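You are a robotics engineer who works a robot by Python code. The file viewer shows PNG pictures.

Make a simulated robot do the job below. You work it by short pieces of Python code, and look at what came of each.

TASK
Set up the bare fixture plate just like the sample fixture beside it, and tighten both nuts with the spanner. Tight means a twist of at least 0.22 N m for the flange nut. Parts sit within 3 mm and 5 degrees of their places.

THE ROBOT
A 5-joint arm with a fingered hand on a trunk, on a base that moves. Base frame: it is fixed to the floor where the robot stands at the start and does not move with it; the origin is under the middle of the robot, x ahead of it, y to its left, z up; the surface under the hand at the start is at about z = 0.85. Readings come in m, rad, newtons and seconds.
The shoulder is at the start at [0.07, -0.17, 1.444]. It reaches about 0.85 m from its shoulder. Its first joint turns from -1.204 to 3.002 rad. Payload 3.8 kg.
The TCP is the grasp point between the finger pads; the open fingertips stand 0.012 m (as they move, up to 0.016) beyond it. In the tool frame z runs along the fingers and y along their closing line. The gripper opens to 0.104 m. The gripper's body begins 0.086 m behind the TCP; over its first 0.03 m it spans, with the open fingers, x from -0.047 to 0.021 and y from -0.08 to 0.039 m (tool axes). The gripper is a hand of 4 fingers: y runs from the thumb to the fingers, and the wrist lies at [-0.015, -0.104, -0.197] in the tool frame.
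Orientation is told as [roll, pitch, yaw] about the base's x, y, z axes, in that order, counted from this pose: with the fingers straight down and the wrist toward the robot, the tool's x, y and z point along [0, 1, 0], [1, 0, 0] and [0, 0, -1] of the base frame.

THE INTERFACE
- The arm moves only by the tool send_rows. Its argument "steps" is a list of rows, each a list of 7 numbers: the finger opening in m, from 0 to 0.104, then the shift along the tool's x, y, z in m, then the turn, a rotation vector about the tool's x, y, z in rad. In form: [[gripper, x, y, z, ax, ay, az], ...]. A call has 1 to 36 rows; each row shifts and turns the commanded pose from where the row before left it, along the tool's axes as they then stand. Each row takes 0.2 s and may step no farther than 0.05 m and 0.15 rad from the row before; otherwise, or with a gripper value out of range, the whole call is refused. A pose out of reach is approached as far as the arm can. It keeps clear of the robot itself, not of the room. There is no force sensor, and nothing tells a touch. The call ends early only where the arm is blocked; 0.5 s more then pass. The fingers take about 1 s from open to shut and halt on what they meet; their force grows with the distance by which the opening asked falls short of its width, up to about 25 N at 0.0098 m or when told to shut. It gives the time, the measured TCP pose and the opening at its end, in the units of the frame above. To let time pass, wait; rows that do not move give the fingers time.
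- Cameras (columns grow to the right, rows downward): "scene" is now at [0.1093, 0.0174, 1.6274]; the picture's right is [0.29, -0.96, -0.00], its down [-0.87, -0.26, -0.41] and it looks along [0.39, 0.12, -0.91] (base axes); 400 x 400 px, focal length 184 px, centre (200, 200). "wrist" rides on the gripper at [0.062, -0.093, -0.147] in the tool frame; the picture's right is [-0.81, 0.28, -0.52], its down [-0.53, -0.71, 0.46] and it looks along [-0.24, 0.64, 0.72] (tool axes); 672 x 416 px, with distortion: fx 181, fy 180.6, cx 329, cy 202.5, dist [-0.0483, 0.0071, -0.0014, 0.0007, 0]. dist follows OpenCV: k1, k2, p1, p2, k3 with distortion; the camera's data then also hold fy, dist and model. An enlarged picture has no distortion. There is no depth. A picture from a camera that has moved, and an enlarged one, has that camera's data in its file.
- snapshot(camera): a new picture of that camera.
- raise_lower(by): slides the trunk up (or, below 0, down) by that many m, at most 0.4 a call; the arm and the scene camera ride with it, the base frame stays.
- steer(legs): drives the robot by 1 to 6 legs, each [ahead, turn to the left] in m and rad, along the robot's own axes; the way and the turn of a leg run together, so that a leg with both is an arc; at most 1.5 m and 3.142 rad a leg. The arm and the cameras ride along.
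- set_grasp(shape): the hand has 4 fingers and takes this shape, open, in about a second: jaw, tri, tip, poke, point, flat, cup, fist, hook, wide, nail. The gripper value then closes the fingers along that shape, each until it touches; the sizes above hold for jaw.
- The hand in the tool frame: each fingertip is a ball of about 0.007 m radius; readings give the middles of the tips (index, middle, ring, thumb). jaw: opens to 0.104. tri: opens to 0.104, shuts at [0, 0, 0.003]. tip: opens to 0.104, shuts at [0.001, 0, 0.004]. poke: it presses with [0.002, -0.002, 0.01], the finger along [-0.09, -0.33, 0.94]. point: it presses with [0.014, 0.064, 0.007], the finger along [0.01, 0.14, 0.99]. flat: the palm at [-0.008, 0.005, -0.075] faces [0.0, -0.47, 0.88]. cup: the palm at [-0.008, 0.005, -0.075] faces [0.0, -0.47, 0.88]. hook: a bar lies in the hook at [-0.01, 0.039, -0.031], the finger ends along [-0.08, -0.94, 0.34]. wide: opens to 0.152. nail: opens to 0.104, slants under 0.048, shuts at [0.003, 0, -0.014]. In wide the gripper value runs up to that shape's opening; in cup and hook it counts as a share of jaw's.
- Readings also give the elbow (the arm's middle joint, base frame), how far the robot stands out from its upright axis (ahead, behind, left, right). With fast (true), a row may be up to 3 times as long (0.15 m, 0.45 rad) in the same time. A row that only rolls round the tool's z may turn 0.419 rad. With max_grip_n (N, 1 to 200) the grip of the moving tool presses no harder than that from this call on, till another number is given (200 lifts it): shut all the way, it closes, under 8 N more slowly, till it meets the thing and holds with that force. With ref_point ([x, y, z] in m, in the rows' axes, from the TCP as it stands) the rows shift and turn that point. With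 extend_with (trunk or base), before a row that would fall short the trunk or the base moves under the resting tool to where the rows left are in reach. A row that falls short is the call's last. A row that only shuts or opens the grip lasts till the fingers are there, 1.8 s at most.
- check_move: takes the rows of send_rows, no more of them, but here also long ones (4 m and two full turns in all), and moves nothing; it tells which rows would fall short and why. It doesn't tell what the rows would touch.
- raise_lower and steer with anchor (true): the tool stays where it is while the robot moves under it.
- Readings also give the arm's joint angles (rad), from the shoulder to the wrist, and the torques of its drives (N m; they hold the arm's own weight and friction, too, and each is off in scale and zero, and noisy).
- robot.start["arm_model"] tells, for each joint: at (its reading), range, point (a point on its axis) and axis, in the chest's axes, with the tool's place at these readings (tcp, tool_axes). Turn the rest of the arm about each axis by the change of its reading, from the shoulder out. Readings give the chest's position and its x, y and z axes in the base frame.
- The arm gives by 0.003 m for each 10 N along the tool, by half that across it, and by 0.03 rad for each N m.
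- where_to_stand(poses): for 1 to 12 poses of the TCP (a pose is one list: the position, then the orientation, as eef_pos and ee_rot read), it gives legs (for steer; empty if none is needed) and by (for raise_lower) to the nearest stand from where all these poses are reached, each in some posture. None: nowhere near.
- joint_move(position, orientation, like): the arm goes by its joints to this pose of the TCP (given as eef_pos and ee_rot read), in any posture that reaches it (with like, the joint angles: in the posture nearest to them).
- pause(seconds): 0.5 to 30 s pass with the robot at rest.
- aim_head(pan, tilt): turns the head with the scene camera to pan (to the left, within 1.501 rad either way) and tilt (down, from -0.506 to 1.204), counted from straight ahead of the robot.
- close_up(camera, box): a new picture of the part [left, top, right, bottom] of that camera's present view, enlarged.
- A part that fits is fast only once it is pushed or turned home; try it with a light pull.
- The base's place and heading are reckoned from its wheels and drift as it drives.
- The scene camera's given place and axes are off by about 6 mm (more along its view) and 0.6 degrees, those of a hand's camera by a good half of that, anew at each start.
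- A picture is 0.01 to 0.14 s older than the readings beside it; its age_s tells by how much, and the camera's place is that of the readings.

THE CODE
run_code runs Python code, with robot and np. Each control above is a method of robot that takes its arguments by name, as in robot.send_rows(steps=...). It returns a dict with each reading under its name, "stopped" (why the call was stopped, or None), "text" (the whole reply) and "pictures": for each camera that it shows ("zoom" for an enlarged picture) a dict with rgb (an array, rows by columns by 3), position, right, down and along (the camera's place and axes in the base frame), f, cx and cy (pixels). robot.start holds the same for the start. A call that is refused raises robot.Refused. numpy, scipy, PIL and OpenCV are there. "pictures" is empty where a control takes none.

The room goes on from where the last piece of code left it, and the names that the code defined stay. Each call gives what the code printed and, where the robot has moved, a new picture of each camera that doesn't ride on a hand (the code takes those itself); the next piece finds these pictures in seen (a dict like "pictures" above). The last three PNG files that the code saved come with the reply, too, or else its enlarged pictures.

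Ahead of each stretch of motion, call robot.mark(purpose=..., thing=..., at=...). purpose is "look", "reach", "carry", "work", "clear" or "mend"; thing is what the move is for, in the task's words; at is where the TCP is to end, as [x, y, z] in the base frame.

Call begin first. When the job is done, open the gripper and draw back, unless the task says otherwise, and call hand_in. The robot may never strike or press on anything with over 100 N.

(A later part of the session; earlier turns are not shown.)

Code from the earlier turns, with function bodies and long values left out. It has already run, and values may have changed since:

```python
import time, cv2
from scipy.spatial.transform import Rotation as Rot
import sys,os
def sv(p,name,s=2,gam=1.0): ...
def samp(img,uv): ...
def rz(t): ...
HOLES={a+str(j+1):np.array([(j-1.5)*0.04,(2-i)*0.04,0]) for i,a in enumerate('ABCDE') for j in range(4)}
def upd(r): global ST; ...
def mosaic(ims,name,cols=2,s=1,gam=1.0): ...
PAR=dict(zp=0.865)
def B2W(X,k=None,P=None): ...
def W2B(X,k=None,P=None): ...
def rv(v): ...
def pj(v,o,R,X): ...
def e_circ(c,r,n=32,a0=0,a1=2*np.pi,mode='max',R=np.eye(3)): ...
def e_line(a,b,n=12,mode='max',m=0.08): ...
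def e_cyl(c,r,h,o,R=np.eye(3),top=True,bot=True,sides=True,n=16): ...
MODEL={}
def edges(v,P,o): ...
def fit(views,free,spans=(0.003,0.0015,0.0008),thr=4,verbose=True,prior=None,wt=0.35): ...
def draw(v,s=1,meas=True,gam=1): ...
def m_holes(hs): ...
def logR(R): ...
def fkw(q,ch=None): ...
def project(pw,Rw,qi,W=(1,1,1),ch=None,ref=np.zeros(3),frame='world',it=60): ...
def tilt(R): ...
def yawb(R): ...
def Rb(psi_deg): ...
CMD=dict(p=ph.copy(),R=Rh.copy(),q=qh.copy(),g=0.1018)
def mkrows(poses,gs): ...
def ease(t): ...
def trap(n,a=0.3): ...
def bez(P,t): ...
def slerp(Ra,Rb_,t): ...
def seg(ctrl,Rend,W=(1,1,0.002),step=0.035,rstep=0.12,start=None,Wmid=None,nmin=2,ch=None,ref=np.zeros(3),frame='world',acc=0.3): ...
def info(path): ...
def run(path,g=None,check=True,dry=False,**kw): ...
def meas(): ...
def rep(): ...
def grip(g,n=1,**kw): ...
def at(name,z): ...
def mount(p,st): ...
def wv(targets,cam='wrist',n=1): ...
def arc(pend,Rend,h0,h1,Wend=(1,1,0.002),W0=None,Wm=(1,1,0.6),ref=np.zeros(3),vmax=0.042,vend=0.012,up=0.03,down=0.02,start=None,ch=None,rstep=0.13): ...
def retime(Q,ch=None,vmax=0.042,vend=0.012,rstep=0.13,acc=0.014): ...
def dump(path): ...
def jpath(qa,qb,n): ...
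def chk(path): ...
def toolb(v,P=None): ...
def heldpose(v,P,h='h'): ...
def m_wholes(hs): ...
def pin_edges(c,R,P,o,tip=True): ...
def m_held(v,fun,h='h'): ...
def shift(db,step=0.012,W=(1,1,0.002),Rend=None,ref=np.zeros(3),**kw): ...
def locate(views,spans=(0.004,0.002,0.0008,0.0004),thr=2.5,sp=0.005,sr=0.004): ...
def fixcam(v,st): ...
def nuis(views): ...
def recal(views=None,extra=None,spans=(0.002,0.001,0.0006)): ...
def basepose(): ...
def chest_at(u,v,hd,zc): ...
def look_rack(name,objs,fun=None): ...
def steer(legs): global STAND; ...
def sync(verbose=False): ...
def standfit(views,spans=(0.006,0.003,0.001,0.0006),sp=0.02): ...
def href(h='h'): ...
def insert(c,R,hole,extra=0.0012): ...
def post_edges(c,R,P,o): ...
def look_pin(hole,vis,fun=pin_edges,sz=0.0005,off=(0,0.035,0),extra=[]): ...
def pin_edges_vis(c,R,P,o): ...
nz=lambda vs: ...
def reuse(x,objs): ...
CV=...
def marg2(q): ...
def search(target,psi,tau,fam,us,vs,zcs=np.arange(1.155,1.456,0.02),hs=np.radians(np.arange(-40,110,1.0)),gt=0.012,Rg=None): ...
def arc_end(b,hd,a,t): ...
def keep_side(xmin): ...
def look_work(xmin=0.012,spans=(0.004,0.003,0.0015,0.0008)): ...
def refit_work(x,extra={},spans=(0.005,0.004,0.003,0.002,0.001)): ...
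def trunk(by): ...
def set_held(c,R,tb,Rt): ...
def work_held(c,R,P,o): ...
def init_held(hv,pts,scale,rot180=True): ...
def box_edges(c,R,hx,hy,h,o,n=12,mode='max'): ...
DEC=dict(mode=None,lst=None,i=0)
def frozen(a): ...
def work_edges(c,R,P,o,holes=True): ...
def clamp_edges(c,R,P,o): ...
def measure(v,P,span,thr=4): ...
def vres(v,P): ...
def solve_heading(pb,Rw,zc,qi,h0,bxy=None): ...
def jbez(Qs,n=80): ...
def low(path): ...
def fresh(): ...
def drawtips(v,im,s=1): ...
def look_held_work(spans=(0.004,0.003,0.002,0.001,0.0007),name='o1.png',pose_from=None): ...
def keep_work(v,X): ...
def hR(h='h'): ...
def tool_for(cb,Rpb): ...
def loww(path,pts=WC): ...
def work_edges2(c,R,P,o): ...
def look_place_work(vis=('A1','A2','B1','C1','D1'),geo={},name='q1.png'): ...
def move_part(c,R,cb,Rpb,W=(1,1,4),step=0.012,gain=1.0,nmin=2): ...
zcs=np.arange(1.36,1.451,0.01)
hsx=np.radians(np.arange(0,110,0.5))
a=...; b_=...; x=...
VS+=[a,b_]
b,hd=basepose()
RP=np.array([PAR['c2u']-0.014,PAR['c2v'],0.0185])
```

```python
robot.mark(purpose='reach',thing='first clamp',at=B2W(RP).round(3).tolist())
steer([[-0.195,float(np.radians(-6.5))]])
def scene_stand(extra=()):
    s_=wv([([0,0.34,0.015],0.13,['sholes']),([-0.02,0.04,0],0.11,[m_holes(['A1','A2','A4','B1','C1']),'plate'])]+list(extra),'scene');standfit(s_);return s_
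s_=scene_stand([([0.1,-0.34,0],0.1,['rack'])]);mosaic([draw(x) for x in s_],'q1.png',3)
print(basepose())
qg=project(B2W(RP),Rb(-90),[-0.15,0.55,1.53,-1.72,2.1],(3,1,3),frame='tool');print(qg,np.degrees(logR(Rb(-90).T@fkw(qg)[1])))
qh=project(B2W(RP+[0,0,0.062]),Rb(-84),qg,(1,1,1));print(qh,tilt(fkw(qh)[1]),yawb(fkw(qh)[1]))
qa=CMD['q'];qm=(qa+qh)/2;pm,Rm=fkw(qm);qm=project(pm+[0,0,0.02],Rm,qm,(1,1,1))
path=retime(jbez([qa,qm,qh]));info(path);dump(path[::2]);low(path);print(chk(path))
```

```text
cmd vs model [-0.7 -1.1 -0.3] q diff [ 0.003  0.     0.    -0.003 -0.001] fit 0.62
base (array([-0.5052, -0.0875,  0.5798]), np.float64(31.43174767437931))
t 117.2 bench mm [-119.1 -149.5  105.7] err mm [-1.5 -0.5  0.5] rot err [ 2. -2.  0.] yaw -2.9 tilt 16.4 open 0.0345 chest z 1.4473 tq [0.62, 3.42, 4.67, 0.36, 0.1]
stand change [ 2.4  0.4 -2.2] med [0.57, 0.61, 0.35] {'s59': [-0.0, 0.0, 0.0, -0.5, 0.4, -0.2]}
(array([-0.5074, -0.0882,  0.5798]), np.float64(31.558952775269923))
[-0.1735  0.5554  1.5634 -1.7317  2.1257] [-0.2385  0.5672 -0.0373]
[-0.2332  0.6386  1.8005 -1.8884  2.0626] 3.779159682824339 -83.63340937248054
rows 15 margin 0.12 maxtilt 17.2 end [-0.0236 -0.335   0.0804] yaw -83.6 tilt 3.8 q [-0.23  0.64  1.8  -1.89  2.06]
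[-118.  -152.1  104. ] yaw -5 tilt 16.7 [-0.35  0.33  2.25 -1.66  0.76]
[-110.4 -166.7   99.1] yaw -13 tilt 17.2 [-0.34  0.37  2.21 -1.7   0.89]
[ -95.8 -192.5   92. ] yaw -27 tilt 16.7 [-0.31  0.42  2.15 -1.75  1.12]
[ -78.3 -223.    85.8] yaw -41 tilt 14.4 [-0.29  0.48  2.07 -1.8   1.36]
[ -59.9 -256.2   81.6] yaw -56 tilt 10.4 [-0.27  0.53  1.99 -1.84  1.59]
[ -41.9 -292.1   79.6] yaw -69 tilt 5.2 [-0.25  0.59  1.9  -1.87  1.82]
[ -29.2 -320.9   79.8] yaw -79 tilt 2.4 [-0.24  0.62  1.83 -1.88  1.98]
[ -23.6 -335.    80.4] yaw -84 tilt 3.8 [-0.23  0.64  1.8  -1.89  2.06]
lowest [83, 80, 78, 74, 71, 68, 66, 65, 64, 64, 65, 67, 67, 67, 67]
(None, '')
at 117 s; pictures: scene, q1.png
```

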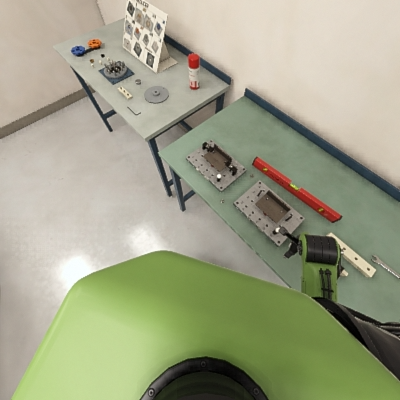

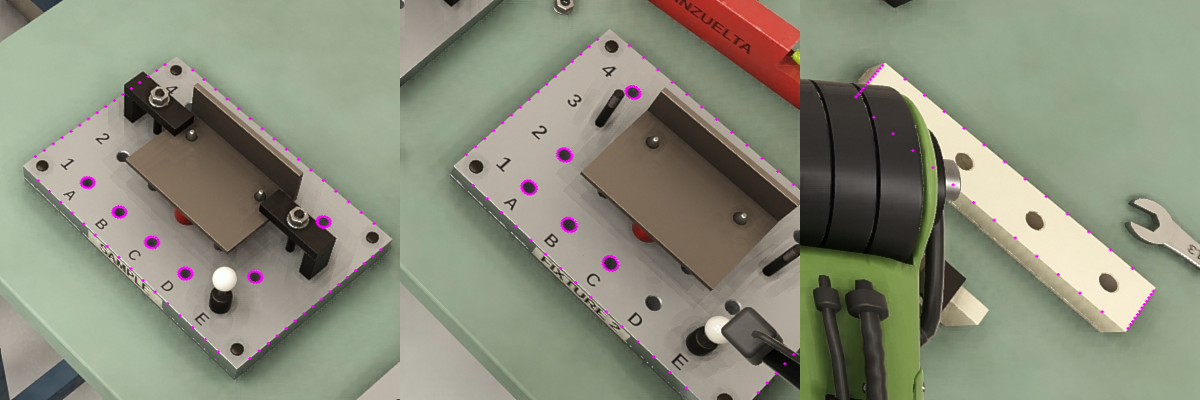

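```python
run(path,[0.044]*len(path))
def cl_pose(k): return np.array([PAR[f'c{k}u'],PAR[f'c{k}v'],PAR['zb']]),rz(PAR[f'c{k}a'])
def gam(v,g=0.55): v.img=cv2.GaussianBlur((255*(np.asarray(v.p['rgb'],np.float32)/255)**g).astype(np.float32),(0,0),0.7);return v
def handmask(v,X):
    """keep points that the hand does not hide: rough capsules in the tool frame"""
    p_,R_=v.toolb();o,_=v.camb(PAR);oc=R_.T@(o-p_);D=(X-p_)@R_-oc;Ln=np.linalg.norm(D,axis=1);D/=Ln[:,None];ok=np.ones(len(X),bool)
    ft=np.array(v.st['fingertips']);th=ft[3];sp=[]
    for t in np.linspace(0,1,12):
        sp.append((th+t*np.array([0,-0.012,-0.02]),0.010+0.002*t));sp.append((th+[0,-0.012,-0.02]+t*(np.array([0.002,-0.04,-0.075])-th-[0,-0.012,-0.02]),0.0125+0.011*min(1,2*t)))
        for f in ft[:3]:
            if f[2]>-0.03: sp.append((f+t*np.array([0,0.02,-0.035]),0.009+0.003*t));sp.append((f+[0,0.02,-0.035]+t*np.array([0,0,-0.04]),0.013))
    for c,r_ in sp:
        s=(c-oc)@D.T;dist=np.linalg.norm(c-oc-s[:,None]*D,axis=1);ok&=~((dist<r_)&(s<Ln+0.004))
    return ok
def drawk(v,s=1.5,g=0.6):
    a=255*(np.clip(np.asarray(v.p['rgb'],np.float32),0,255)/255)**g
    im=np.ascontiguousarray(np.clip(cv2.resize(a,None,fx=s,fy=s,interpolation=cv2.INTER_CUBIC),0,255).astype(np.uint8))
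    o,R=v.camb(PAR);X,_,_=edges(v,PAR,o);ok=v.keep(v,X) if getattr(v,'keep',None) else np.ones(len(X),bool)
    for u,k in zip(pj(v,o,R,X),ok):
        if np.abs(u).max()<3000 and k: cv2.circle(im,(int((u[0]*s-.5)*16),int((u[1]*s-.5)*16)),16,(255,0,255),-1,cv2.LINE_AA,4)
    return im
def look_clamp(k,name='q2.png',others=('rack',)):
    c,R=cl_pose(k)
    x=gam(wv([(c+[0.0,0,0.03],0.045,['clamp'+k])])[0]);x.keep=handmask
    y=gam(wv([(c+[0.04,0.03,0.03],0.1,['clamp'+k,*others])])[0]);y.keep=handmask;y.pose=x.pose
    locate([x,y],spans=(0.003,0.002,0.001,0.0006),sp=0.002,sr=0.002)
    print('n',len(vres(x,PAR)));mosaic([drawtips(x,drawk(x,1.2),1.2),drawk(y,1.2)],name,2);return x
x=look_clamp('2',others=('rack','clamp1'))
```

```text
t 120.6 bench mm [ -23.  -334.1   81.5] err mm [0.5 1.  1.1] rot err [ 2. -4.  3.] yaw -83.5 tilt 3.8 open 0.0415 chest z 1.4477 tq [2.28, 9.33, 3.39, -0.22, 0.08]
med [1.05, 0.91] tool by vision [ -23.35 -335.76   80.63] -reading [-0.31 -1.67 -0.85] -cmd [ 0.21 -0.71  0.22]
n 122
at 121 s; pictures: scene, q2.png
```

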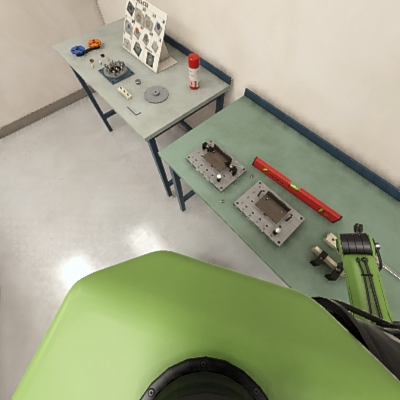

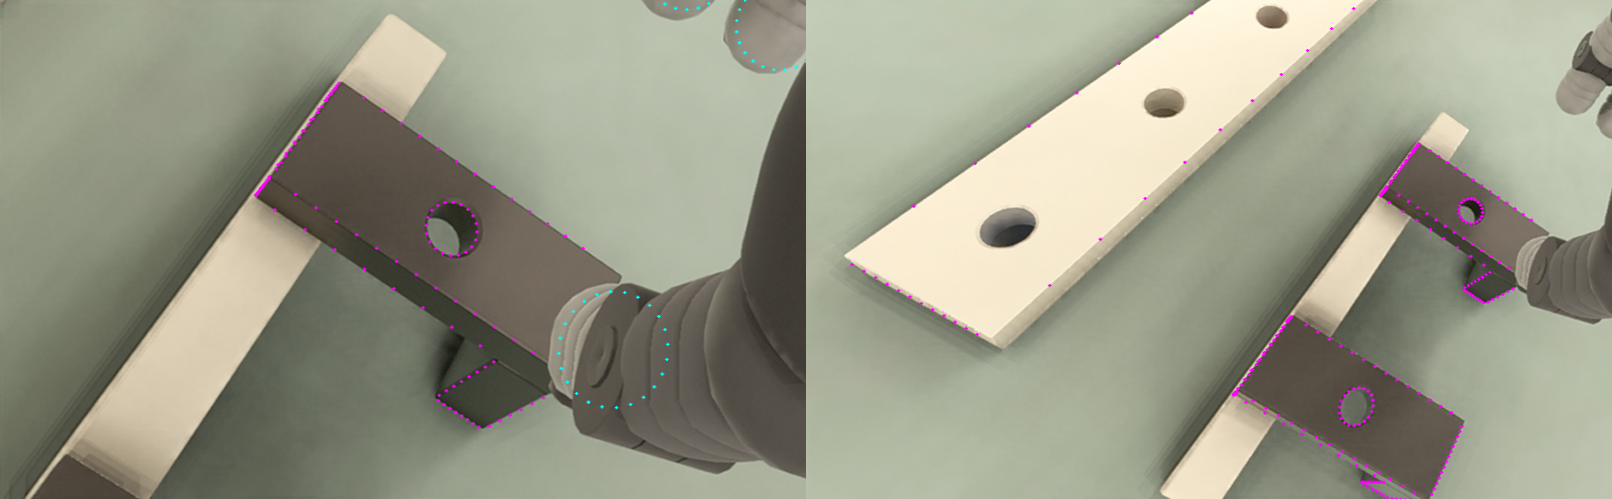

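```python
PAR.update(cho=0.0054,chr=0.0046,cU=0.030,cT=0.040,cW=0.011)
_ce=clamp_edges
def clamp_edges(c,R,P,o): return _ce(c,R,P,o)+[e_circ(c+R@np.array([0,0,P['cT']]),P['cho'],24,R=R,mode='near')]
n=nuis([x]);fit([x]+CV[:3],dict(cN=.001,cH=.001,cW=.0003,cU=.0005,cL=.001,cho=.0003,chr=.0003,c2u=.001,c2v=.001,c2a=.01,**{k:2*s for k,s in n.items()}),(0.001,0.0005,0.0004),thr=2.5)
sv(drawk(x,1.6),'q1.png',1)
c,R=cl_pose('2');RP=c+R@[-0.014,0,0.0385];tb,Rt=x.toolb();off=tb-W2B(CMD['p']);print(off)
psi=np.degrees(PAR['c2a'])-90
tg=RP+R@[0,-0.001,0]-off*0.7
path=seg([B2W(tg+[0,0,0.03]),B2W(tg)],Rb(psi),W=(3,1,3),Wmid=(3,1,3),frame='tool',step=0.022);info(path);run(path)
x=look_clamp('2',others=('rack','clamp1'));tb,Rt=x.toolb();print('to go',(RP-tb)*1e3);set_held(c,R,tb,Rt)
```

```text
views [(143, 0.67), (321, 0.85), (324, 0.82), (275, 0.83)]
cN=30.73(0.05)  cH=-31.52(0.05)  cW=10.66(0.03)  cU=30.04(0.13)  cL=-20.24(0.08)  cho=5.01(0.04)  chr=4.61(0.04)  c2u=-9.83(0.04)  c2v=-334.91(0.03)  c2a=1.42(1.64)
[-0.0002 -0.0014 -0.0016]
rows 4 margin 0.15 maxtilt 3.3 end [-0.0237 -0.335   0.0196] yaw -89.9 tilt 0.9 q [-0.19  0.56  1.58 -1.73  2.13]
t 121.8 bench mm [ -23.3 -333.1   18.6] err mm [ 0.4  1.8 -1.1] rot err [ 1.  4. -3.] yaw -90.0 tilt 0.7 open 0.0415 chest z 1.4477 tq [2.6, 8.59, 3.6, -0.32, 0.07]
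med [0.8, 1.65] tool by vision [ -23.51 -335.84   17.94] -reading [-0.19 -2.72 -0.64] -cmd [ 0.17 -0.89 -1.69]
n 111
to go [-0.3243  0.9127  0.5623]
held [13.0655 -1.0511 38.1491] [  0.8471  -0.5946 -90.1317]
at 122 s; pictures: scene, q1.png, q2.png
```

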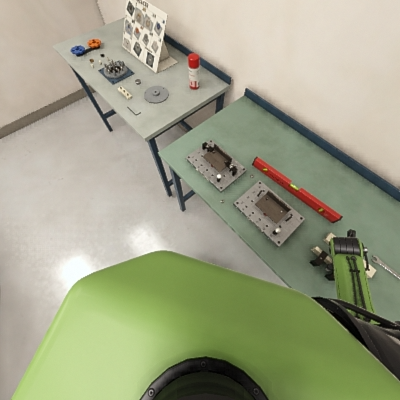

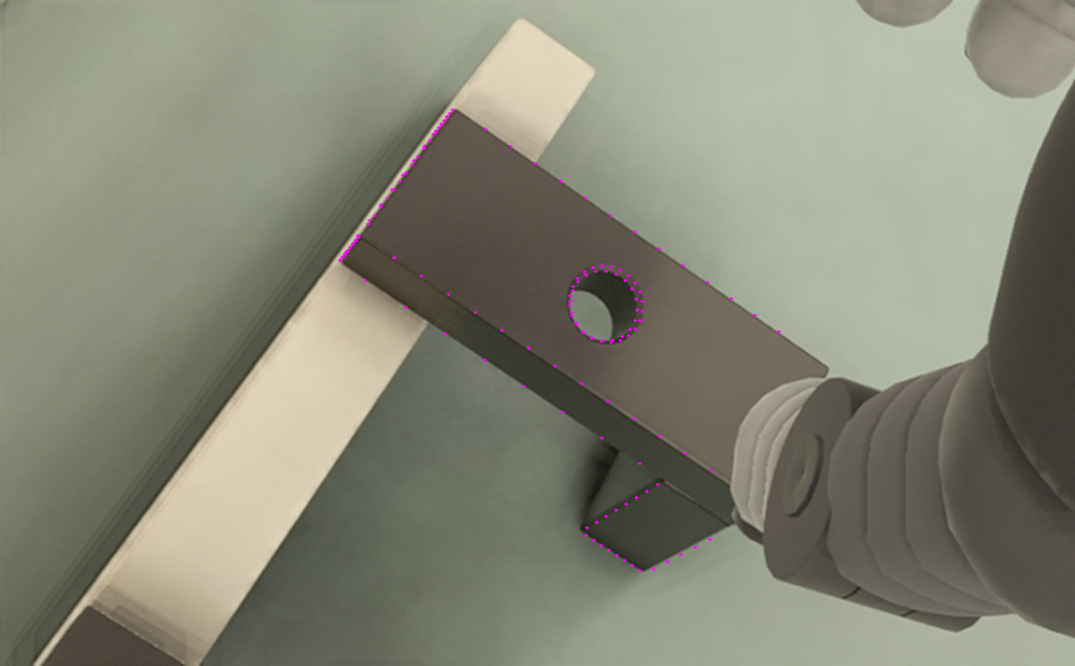

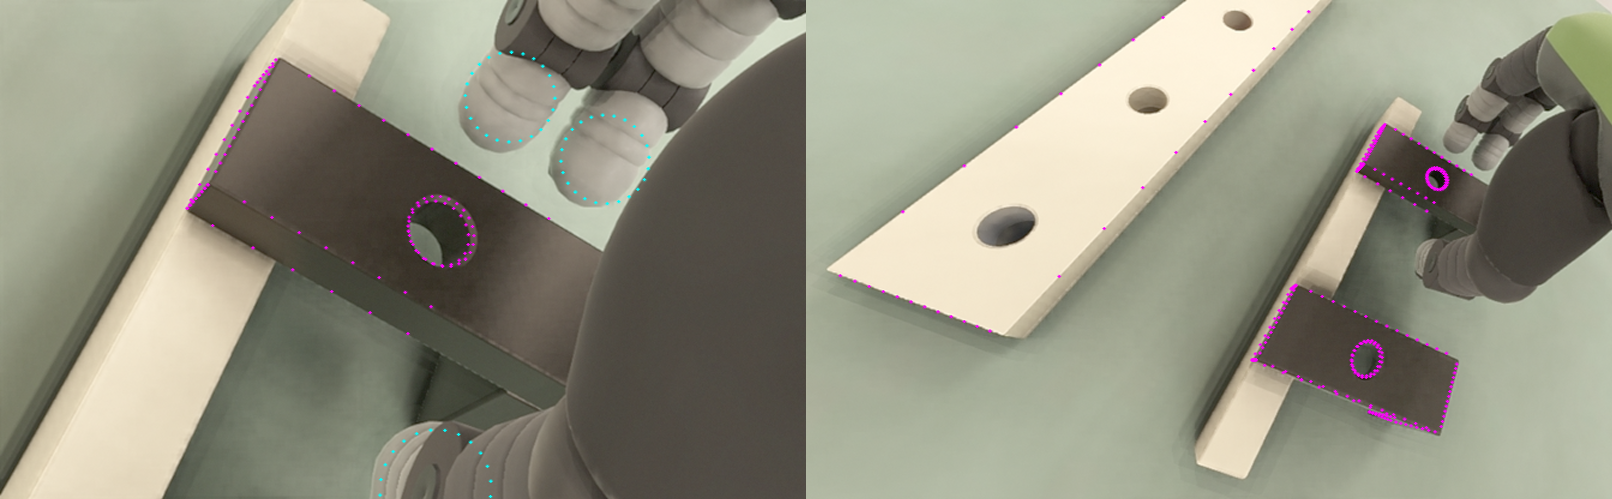

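```python
PAR.update(cho=0.0055,cW=0.0109)
grip(0.0,max_grip_n=18)
def look_held_clamp(name='q1.png',spans=(0.003,0.002,0.001,0.0005),pose=None):
    p_,R_=meas();Rp=R_@hR();c=W2B(p_+R_@href()+Rp@[0.0,0,0.032])
    hv=gam(wv([(c,0.04,[])])[0]);hv.objs=[m_held(hv,clamp_edges)];hv.keep=handmask
    if pose: hv.pose=pose
    fit([hv],dict(hx=.001,hy=.001,hz=.0006,ha=.03,hb=.03,hc=.03),spans,thr=2.5);c,R=heldpose(hv,PAR)
    print('origin',(c*1e3).round(2),'rpy',Rot.from_matrix(R).as_euler('xyz',True).round(2));sv(drawk(hv,1.4),name,1);return c,R,hv
c,R,hv=look_held_clamp()
b,hd=basepose();ZC=1.378
pt,Rt=tool_for([0.02,-0.08,0.0],rz(np.pi/2));H2,qg=solve_heading(W2B(pt),Rt,ZC,[-0.35,0.6,2.0,-1.25,1.1],43);print(hd,H2,qg)
ph_,Rh_=fkw(qg);print(W2B(ph_))
path=arc(ph_,Rh_,0.11,0.02,Wend=(1,1,1),W0=(1,1,1),Wm=(1,1,1),up=0.012,down=0);info(path);dump(path[::2])
CC=np.array([[x_,y_,z_] for x_,z_ in((-0.032,0),(-0.02,0),(0.031,0.03)) for y_ in(-.011,.011)]);loww(path,CC);print(chk(path))
```

```text
t 124.2 bench mm [ -23.5 -335.9   19. ] err mm [ 0.2 -1.  -0.7] rot err [-1.  2. -3.] yaw -90.0 tilt 0.8 open 0.0126 chest z 1.4477 tq [3.31, 8.33, 3.37, -0.2, 0.05]
tips [[10.3, 12.1, 5.4], [-7.7, 13.6, 4.0], [-25.2, -6.2, -64.2], [-0.2, -17.9, 3.7]]
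views [(73, 2.03)]
hx=13.83(0.22)  hy=-2.64(0.29)  hz=38.80(0.25)  ha=0.84(7.09)  hb=2.06(7.02)  hc=-1573.18(3.17)
origin [  -8.65 -333.14  -19.67] rpy [-0.17 -0.75  0.14]
31.566989496207583 40.95798777916387 [-0.2553  0.5433  2.0278 -1.3321  0.9769]
[ 0.0143 -0.1799  0.1085]
rows 15 margin 0.22 maxtilt 2.1 end [ 0.0143 -0.1799  0.1085] yaw -9.5 tilt 0.1 q [-0.26  0.54  2.03 -1.33  0.98]
[ -23.7 -334.9   29.5] yaw -89 tilt 1.4 [-0.19  0.57  1.61 -1.76  2.13]
[ -23.  -332.1   59.3] yaw -82 tilt 2.1 [-0.25  0.62  1.76 -1.79  2.05]
[ -18.9 -315.5   90.3] yaw -69 tilt 1.8 [-0.31  0.67  1.92 -1.77  1.91]
[ -12.3 -288.5  107.9] yaw -54 tilt 0.7 [-0.33  0.69  2.01 -1.7   1.73]
[  -5.  -258.9  117. ] yaw -40 tilt 0.4 [-0.34  0.69  2.07 -1.6   1.52]
[   3.1 -225.6  121.2] yaw -25 tilt 0.2 [-0.32  0.65  2.08 -1.48  1.29]
[  10.7 -194.5  119.9] yaw -14 tilt 0.2 [-0.28  0.59  2.07 -1.4   1.08]
[  14.3 -179.9  108.5] yaw -10 tilt 0.1 [-0.26  0.54  2.03 -1.33  0.98]
part lowest [-9, 3, 19, 36, 50, 61, 68, 74, 78, 80, 82, 82, 81, 77, 69] tilt [1, 1, 1, 2, 1, 1, 0, 0, 0, 0, 0, 0, 0, 0, 0]
(None, '')
at 124 s; pictures: scene, q1.png
```

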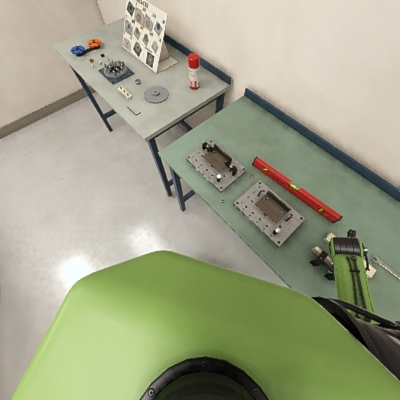

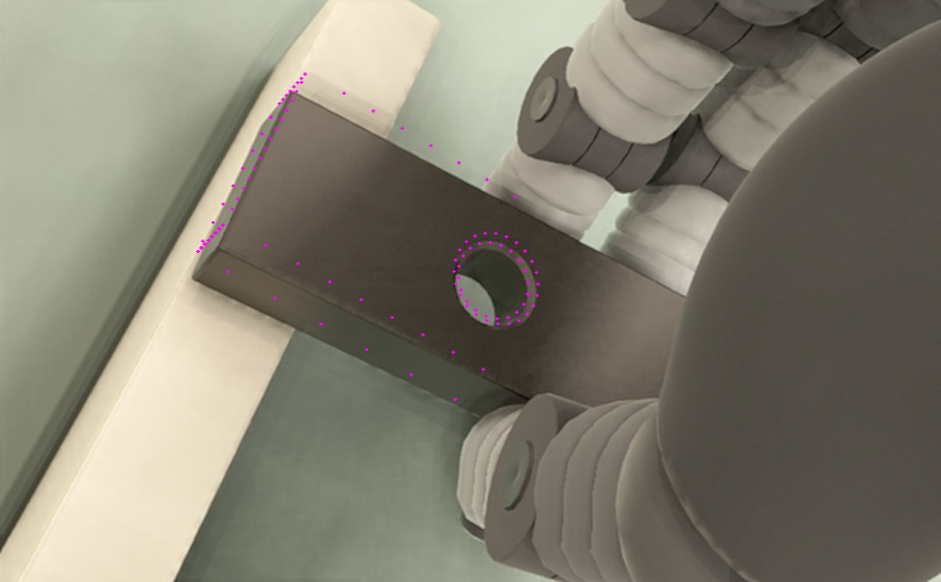

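```python
def score(v,P,gx,gy,ok):
    o,R=v.camb(P);X,T,_=edges(v,P,o);uv=pj(v,o,R,X);t=pj(v,o,R,X+1e-4*T)-uv;t/=np.linalg.norm(t,axis=1)[:,None]+1e-12
    w=np.r_[np.minimum(np.linalg.norm(np.diff(uv,axis=0),axis=1),8),4]
    g=np.abs(-t[:,1]*samp(gx,uv)+t[:,0]*samp(gy,uv));return (np.sqrt(g)*ok*w).sum()
def coarse(v,rng_,iters=500,blurs=(4,2)):
    rg=np.random.default_rng(0);ks=list(rng_);sig=np.array([rng_[k] for k in ks]);x0=np.array([PAR[k] for k in ks])
    v.dec=[];DEC.update(mode='rec',lst=v.dec);o,R=v.camb(PAR);X,_,_=edges(v,PAR,o);DEC['mode']=None
    ok=v.keep(v,X) if getattr(v,'keep',None) else np.ones(len(X),bool)
    mu=x0.copy();s=sig.copy()
    for bl in blurs:
        g=cv2.GaussianBlur(v.img.mean(-1),(0,0),bl);gx=cv2.Sobel(g,cv2.CV_32F,1,0)/8;gy=cv2.Sobel(g,cv2.CV_32F,0,1)/8
        for rnd in range(3):
            C=mu+s*rg.normal(size=(iters//3,len(ks)));C[0]=mu;sc=[]
            for c_ in C:
                P=dict(PAR);P.update(zip(ks,c_));DEC.update(mode='play',lst=v.dec,i=0);sc.append(score(v,P,gx,gy,ok));DEC['mode']=None
            i=np.argsort(sc)[::-1];mu=C[i[0]];s=0.5*s+0.5*C[i[:8]].std(0)
    PAR.update(zip(ks,map(float,mu)))
def look_held_clamp(name='q1.png',spans=(0.001,0.0007,0.0005),pose=None,co=True):
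    p_,R_=meas();Rp=R_@hR();c=W2B(p_+R_@href()+Rp@[0.0,0,0.032])
    hv=gam(wv([(c,0.04,[])])[0]);hv.objs=[m_held(hv,clamp_edges)];hv.keep=handmask
    if pose: hv.pose=pose
    if co: coarse(hv,dict(hx=.001,hy=.0015,hc=.05,ha=.015,hb=.015))
    fit([hv],dict(hx=.001,hy=.001,hz=.0006,ha=.03,hb=.03,hc=.03),spans,thr=2.5);c,R=heldpose(hv,PAR)
    print('origin',(c*1e3).round(2),'rpy',Rot.from_matrix(R).as_euler('xyz',True).round(2));sv(drawk(hv,1.4),name,1);return c,R,hv
PAR.update(hz=0.0382,hx=0.0133,hy=-0.003,ha=0.01,hb=-0.01)
t=time.time();c,R,hv=look_held_clamp('q3.png');print(time.time()-t)
```

```text
views [(110, 0.61)]
hx=12.98(0.20)  hy=-5.08(0.36)  hz=38.21(0.25)  ha=44.17(7.26)  hb=5.65(6.98)  hc=-1625.87(2.52)
origin [  -9.51 -330.69  -19.1 ] rpy [1.53 0.65 3.18]
3.331329345703125
at 124 s; pictures: q3.png
```

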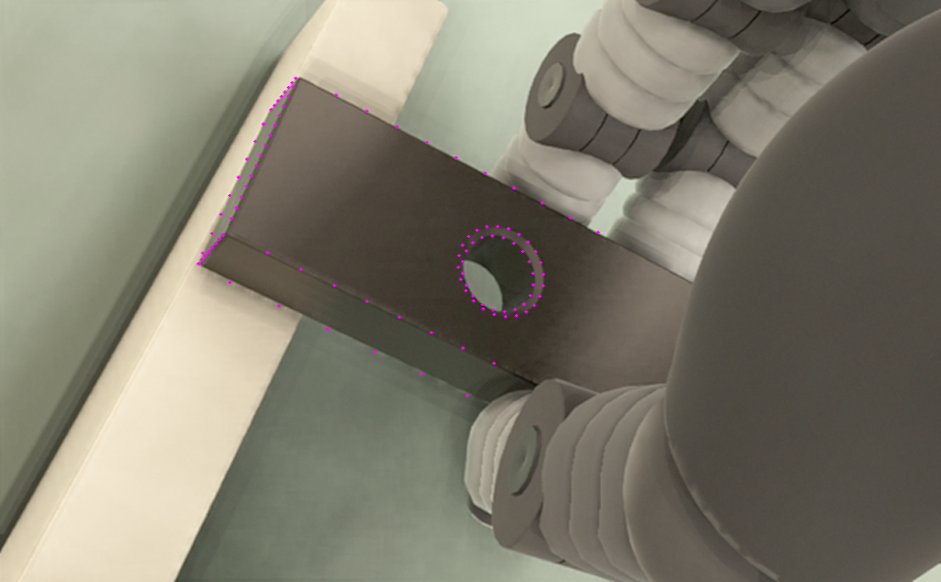

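```python
pt,Rt=tool_for([0.02,-0.08,0.0],rz(np.pi/2));H2,qg=solve_heading(W2B(pt),Rt,ZC,qg,41);print(hd,H2,qg)
ph_,Rh_=fkw(qg)
path=arc(ph_,Rh_,0.11,0.02,Wend=(1,1,1),W0=(1,1,1),Wm=(1,1,1),up=0.012,down=0);info(path);loww(path,CC)
robot.mark(purpose='carry',thing='first clamp',at=pt.round(3).tolist())
run(path);print(ST['fingertips'])
c,R,hv=look_held_clamp('q1.png')
pt,Rt=tool_for([0.02,-0.08,0.0],rz(np.pi/2));H3,q3=solve_heading(W2B(pt),Rt,ZC,qg,41);print(H3,q3)
```

```text
31.566989496207583 47.04492449521377 [-0.4105  0.7063  2.0616 -1.2966  1.2944]
rows 14 margin 0.24 maxtilt 2.7 end [ 0.0019 -0.2349  0.1077] yaw -18.6 tilt 2.3 q [-0.41  0.71  2.06 -1.3   1.29]
part lowest [-8, 2, 16, 30, 44, 57, 66, 73, 78, 81, 82, 81, 76, 69] tilt [0, 0, 0, 0, 0, 0, 0, 0, 0, 0, 0, 0, 0, 0]
t 127.5 bench mm [   2.3 -236.7  106.6] err mm [ 0.4 -1.7 -1.1] rot err [2. 1. 2.] yaw -18.6 tilt 2.3 open 0.0135 chest z 1.4477 tq [2.38, 8.04, 4.11, 0.38, 0.07]
[[0.0089, 0.0127, 0.0051], [-0.0077, 0.0136, 0.004], [-0.0255, -0.0044, -0.0658], [0.0013, -0.0179, 0.0022]]
views [(111, 0.55)]
hx=12.62(0.20)  hy=-4.67(0.34)  hz=38.38(0.25)  ha=75.35(6.62)  hb=2.09(6.61)  hc=-1570.08(2.82)
origin [   2.68 -222.06   68.68] rpy [ 1.09  1.12 71.39]
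47.14771418818958 [-0.4547  0.7406  2.0668 -1.2151  1.3109]
at 127 s; pictures: scene, q1.png
```

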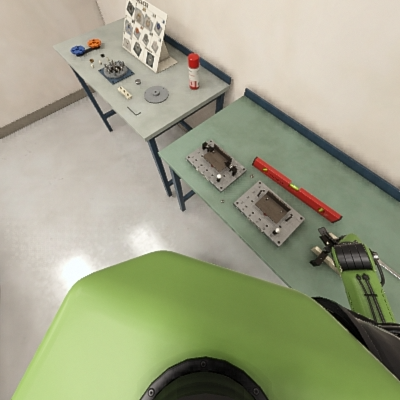

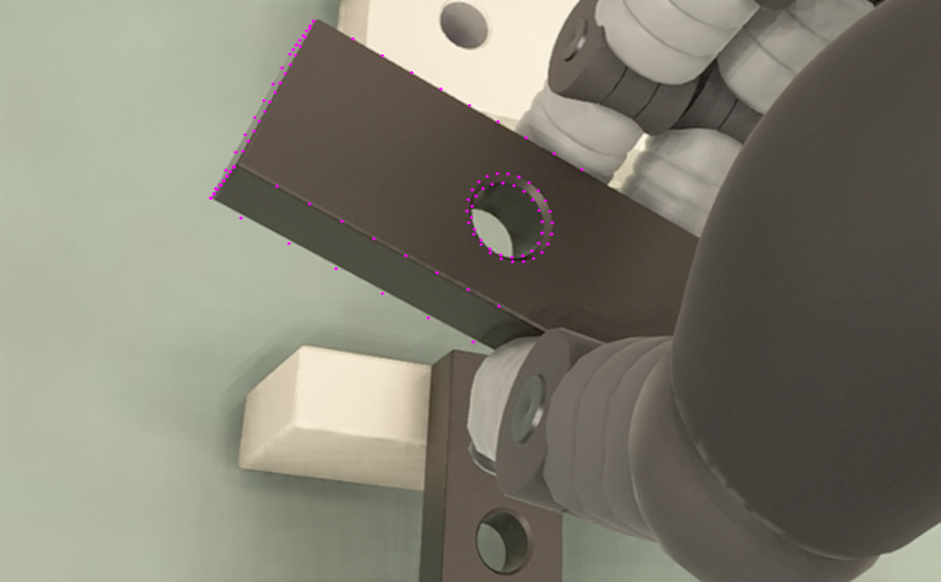

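```python
PAR.update(czl=0.0309)
def clamp_edges(c,R,P,o):
    T=lambda *a:c+R@np.array(a);N,Hh,Wd,Z,Uu,Lg=[P[k] for k in('cN','cH','cW','cT','cU','cL')];oc=frozen(R.T@(o-c));E=[]
    for s in(1,-1):
        if s*oc[1]>0.011:
            E+=[e_line(T(N,s*Wd,Z),T(Hh,s*Wd,Z),10,'near'),e_line(T(N,s*Wd,Uu),T(Lg,s*Wd,Uu),20),e_line(T(Lg,s*Wd,0),T(Hh,s*Wd,0),6),e_line(T(Lg,s*Wd,0),T(Lg,s*Wd,Uu),8,'near'),e_line(T(Hh,s*Wd,0),T(Hh,s*Wd,Z),8,'near')]
            if oc[0]<0.031:E.append(e_line(T(N,s*Wd,Z),T(N,s*Wd,Uu),5))
        else: E.append(e_line(T(N,s*Wd,Z),T(Hh,s*Wd,Z),24))
    if oc[0]>0.04: E+=[e_line(T(N,Wd,Uu),T(N,-Wd,Uu),12),e_line(T(N,Wd,Z),T(N,-Wd,Z),8,'near')]
    else: E.append(e_line(T(N,Wd,Z),T(N,-Wd,Z),14))
    if oc[0]<-0.04: E+=[e_line(T(Hh,Wd,0),T(Hh,-Wd,0),10),e_line(T(Hh,Wd,Z),T(Hh,-Wd,Z),8,'near')]
    else: E.append(e_line(T(Hh,Wd,Z),T(Hh,-Wd,Z),12))
    a=np.arctan2(oc[1],oc[0])
    E+=[e_circ(T(0,0,Z),P['cho'],14,a+1.6,a+4.7,R=R,mode='near'),e_circ(T(0,0,Z-0.0009),P['chr'],8,a-0.7,a+0.7,R=R),e_circ(T(0,0,P['czl']),P['chr'],8,a+np.pi-0.7,a+np.pi+0.7,R=R)]
    return E
hv.objs=[m_held(hv,clamp_edges)];PAR['ha']=0.02
fit([hv,x],dict(hx=.001,hy=.002,hz=.0006,ha=.05,hb=.03,hc=.03,cho=.0003,chr=.0003,czl=.0005,cN=.0005,cW=.0002,**{k:2*s for k,s in nuis([x]).items()}),(0.0015,0.001,0.0005,0.0004),thr=2.5);c,R=heldpose(hv,PAR)
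print('origin',(c*1e3).round(2),'rpy',Rot.from_matrix(R).as_euler('xyz',True).round(2));mosaic([drawk(hv,1.4),drawk(x,1.4)],'q2.png',2)
pt,Rt=tool_for([0.02,-0.08,0.0],rz(np.pi/2));H3,q3=solve_heading(W2B(pt),Rt,ZC,qg,41);print(H3,q3)
```

```text
views [(82, 0.24), (90, 0.27)]
hx=12.60(0.26)  hy=-3.38(0.37)  hz=38.71(0.51)  ha=49.48(7.58)  hb=-17.53(6.89)  hc=-1572.34(3.99)  cho=5.39(0.05)  chr=4.54(0.06)  czl=30.94(0.16)  cN=30.86(0.12)  cW=10.67(0.05)
origin [   3.92 -222.49   68.39] rpy [-0.57  0.89 71.46]
39.70452130271256 [-0.2618  0.5301  2.0265 -1.275   0.9791]
at 127 s; pictures: q2.png
```

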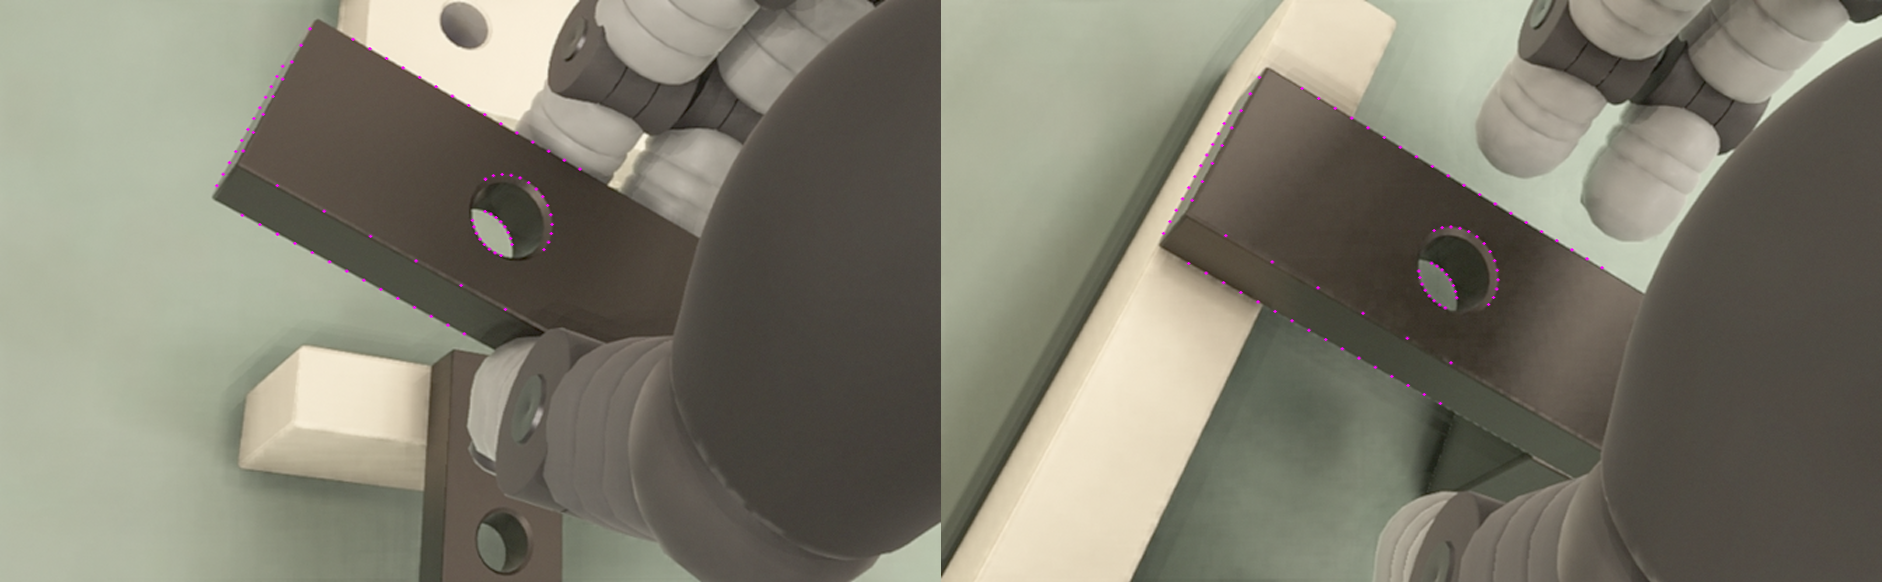

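```python
b,hd=basepose();steer([[0.0,float(np.radians(H2-hd))]])
s_=scene_stand()
MODEL['studE']=lambda P,o:e_cyl(HOLES['E3'],P['studr'],P['studh'],o)
MODEL['studA']=lambda P,o:e_cyl(HOLES['A3'],P['studr'],P['studh'],o)
def look_place_clamp(stud,tiles,name='q1.png',co=False):
    vs=wv(tiles)
    for v_ in vs: v_.keep=handmask
    locate(vs);c,R,hv=look_held_clamp('tmp.png',pose=vs[0].pose,co=co)
    print('hole bottom - stud top',((c+R@[0,0,0.03]-HOLES[stud]-[0,0,0.05])*1e3).round(2))
    hv.objs=hv.objs+['stud'+stud[0]]
    mosaic([drawk(v_,1) for v_ in vs]+[drawk(hv,1)],name,2);os.remove('tmp.png');return c,R,hv
TE=[([-0.06,0.0,0],0.06,[m_wholes(('A1','B1','C1','D1')),'plate']),([-0.01,-0.03,0.03],0.06,['pwork',m_wholes(('E2','D1'))])]
PAR.update(pwr=0,pwp=0,pwz=0.025)
c,R,hv=look_place_clamp('E3',TE)
```

```text
cmd vs model [ 0.  -0.7 -0.2] q diff [-0.009  0.006  0.007  0.     0.007] fit 0.52
base (array([-0.5053, -0.0873,  0.5802]), np.float64(46.914388654505984))
t 129.0 bench mm [ 23.4 -94.8 107.8] err mm [0.3 1.7 0.1] rot err [1. 2. 1.] yaw -3.3 tilt 2.3 open 0.0137 chest z 1.4477 tq [1.29, 8.93, 4.18, 0.41, 0.12]
stand change [-0.6  0.4 -0.2] med [0.58, 0.62] {'s67': [0.0, 0.1, 0.1, -0.1, -0.3, 0.1]}
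med [0.55, 0.75] tool by vision [ 22.77 -97.38 106.31] -reading [-1.02 -2.04 -1.47] -cmd [-0.69 -0.34 -1.32]
views [(80, 0.22)]
hx=11.48(0.21)  hy=-4.11(0.30)  hz=38.68(0.24)  ha=68.83(7.33)  hb=-12.26(6.26)  hc=-1584.33(4.05)
origin [ 20.56 -84.55  67.9 ] rpy [ 0.35  1.18 87.42]
hole bottom - stud top [ 0.77 -3.94 47.89]
at 129 s; pictures: scene, q1.png
```

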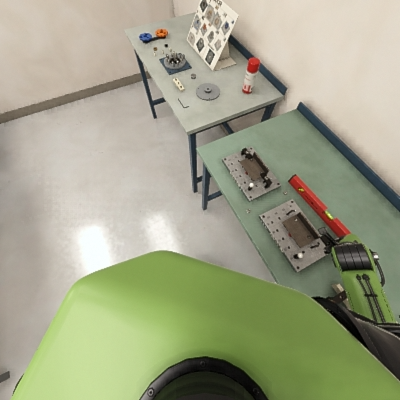

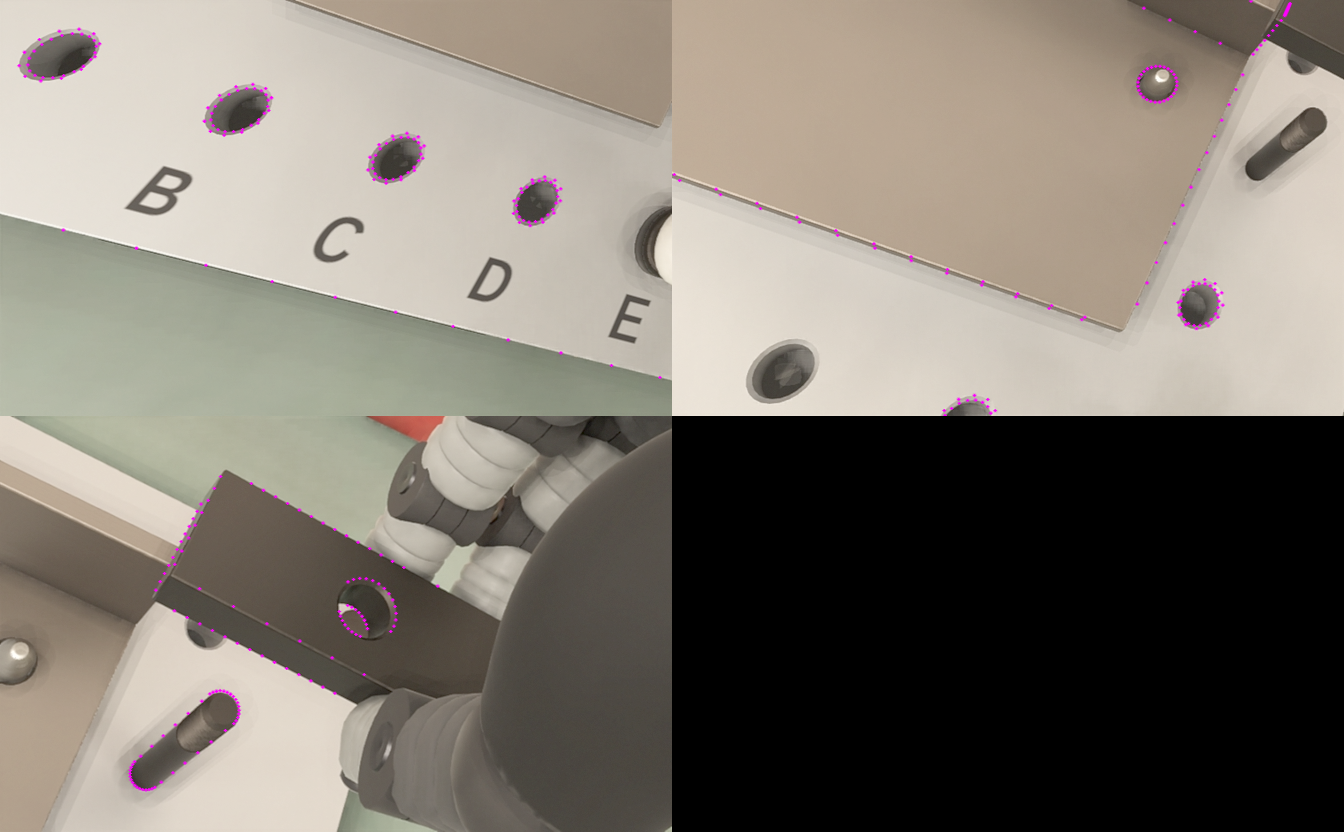

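```python
path=move_part(c,R,[0.02,-0.08,c[2]-0.003],rz(np.pi/2),W=(1,1,2));info(path);run(path)
trunk(-(c[2]-0.003-0.0235))
TE=[([-0.06,0.0,0],0.06,[m_wholes(('A1','B1','C1','D1')),'plate']),([-0.02,-0.04,0.015],0.06,['pwork',m_wholes(('E2','D1','C1'))])]
c,R,hv=look_place_clamp('E3',TE)
```

```text
left over [-0.06 -0.23 -0.02]
rows 2 margin 0.45 maxtilt 3.5 end [ 0.0231 -0.0931  0.1044] yaw -0.8 tilt 3.5 q [-0.43  0.71  2.05 -1.23  1.29]
t 129.6 bench mm [ 23.3 -94.4 103.3] err mm [ 0.2 -1.3 -1.1] rot err [-4. -1. -4.] yaw -1.0 tilt 3.3 open 0.0137 chest z 1.4477 tq [1.23, 8.84, 4.15, 0.43, 0.08]
t 130.7 bench mm [ 23.4 -92.3  62.8] err mm [ 0.5  0.8 -0.1] rot err [-4. -1. -2.] yaw -0.9 tilt 3.3 open 0.0137 chest z 1.4076 tq [2.12, 7.96, 4.1, 0.45, 0.04]
med [0.47, 0.44] tool by vision [ 22.22 -93.36  62.75] -reading [-1.22 -1.04 -0.03] -cmd [-0.71 -0.24 -0.16]
views [(80, 0.36)]
hx=11.35(0.21)  hy=-4.08(0.31)  hz=38.52(0.25)  ha=69.09(7.61)  hb=-19.12(6.50)  hc=-1582.48(4.12)
origin [ 19.82 -80.33  24.62] rpy [-0.42  0.77 89.8 ]
hole bottom - stud top [-0.4   0.07  4.62]
at 131 s; pictures: scene, q1.png
```

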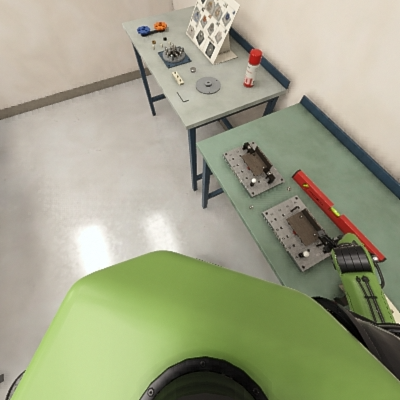

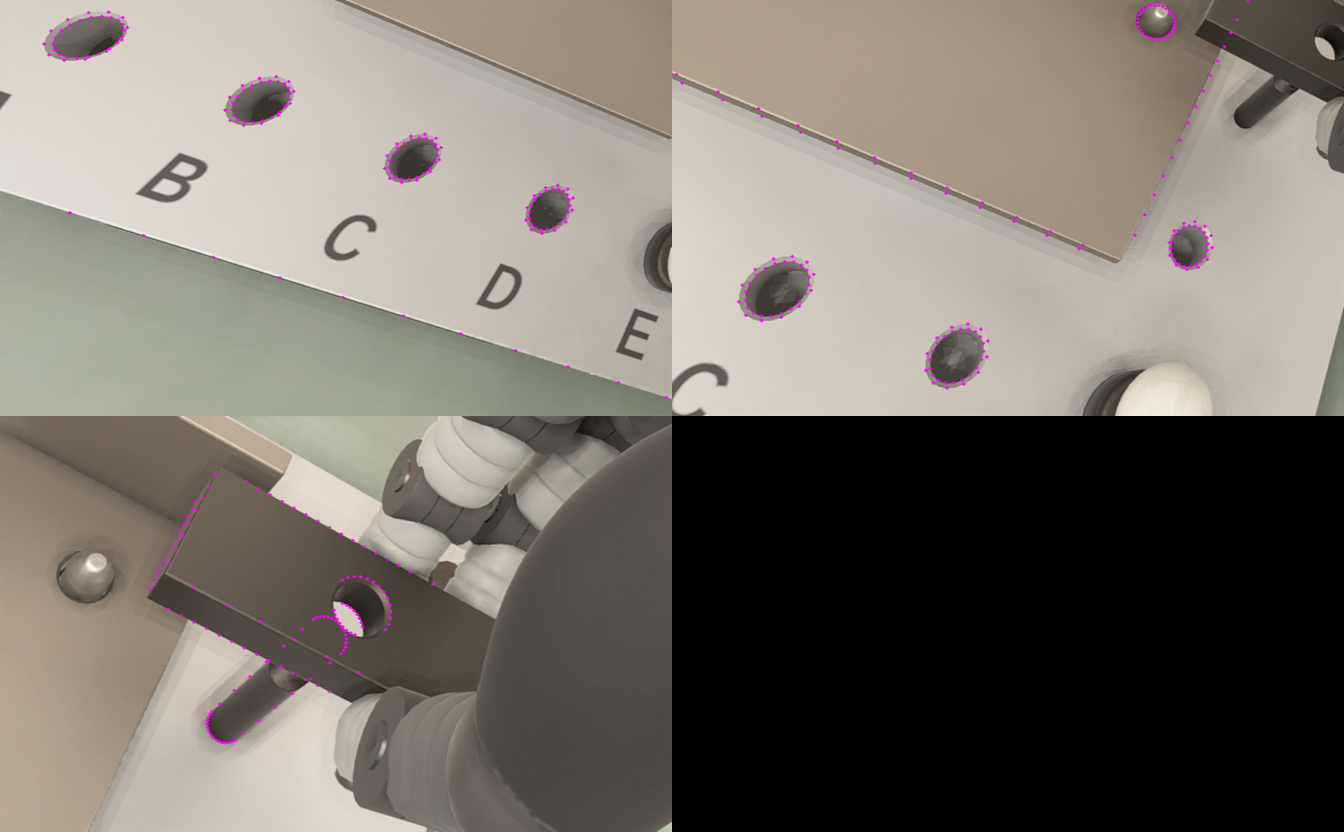

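```python
trunk(-(c[2]+0.0003))
c,R,hv=look_place_clamp('E3',TE,'q2.png')
```

```text
t 131.7 bench mm [ 23.7 -92.5  38.7] err mm [0.8 0.6 0.7] rot err [-5.  2.  1.] yaw -0.7 tilt 3.2 open 0.0135 chest z 1.3831 tq [0.91, 6.9, 3.47, 0.39, 0.08]
med [0.41, 0.46] tool by vision [ 22.06 -92.33  38.38] -reading [-1.62  0.19 -0.29] -cmd [-0.86  0.8   0.42]
views [(81, 0.49)]
hx=11.42(0.23)  hy=-3.57(0.34)  hz=38.31(0.29)  ha=53.65(7.49)  hb=-22.70(7.24)  hc=-1589.56(4.14)
origin [ 20.13 -79.22   0.5 ] rpy [-1.05  0.32 90.21]
hole bottom - stud top [ -0.42   0.95 -19.5 ]
at 132 s; pictures: scene, q2.png
```

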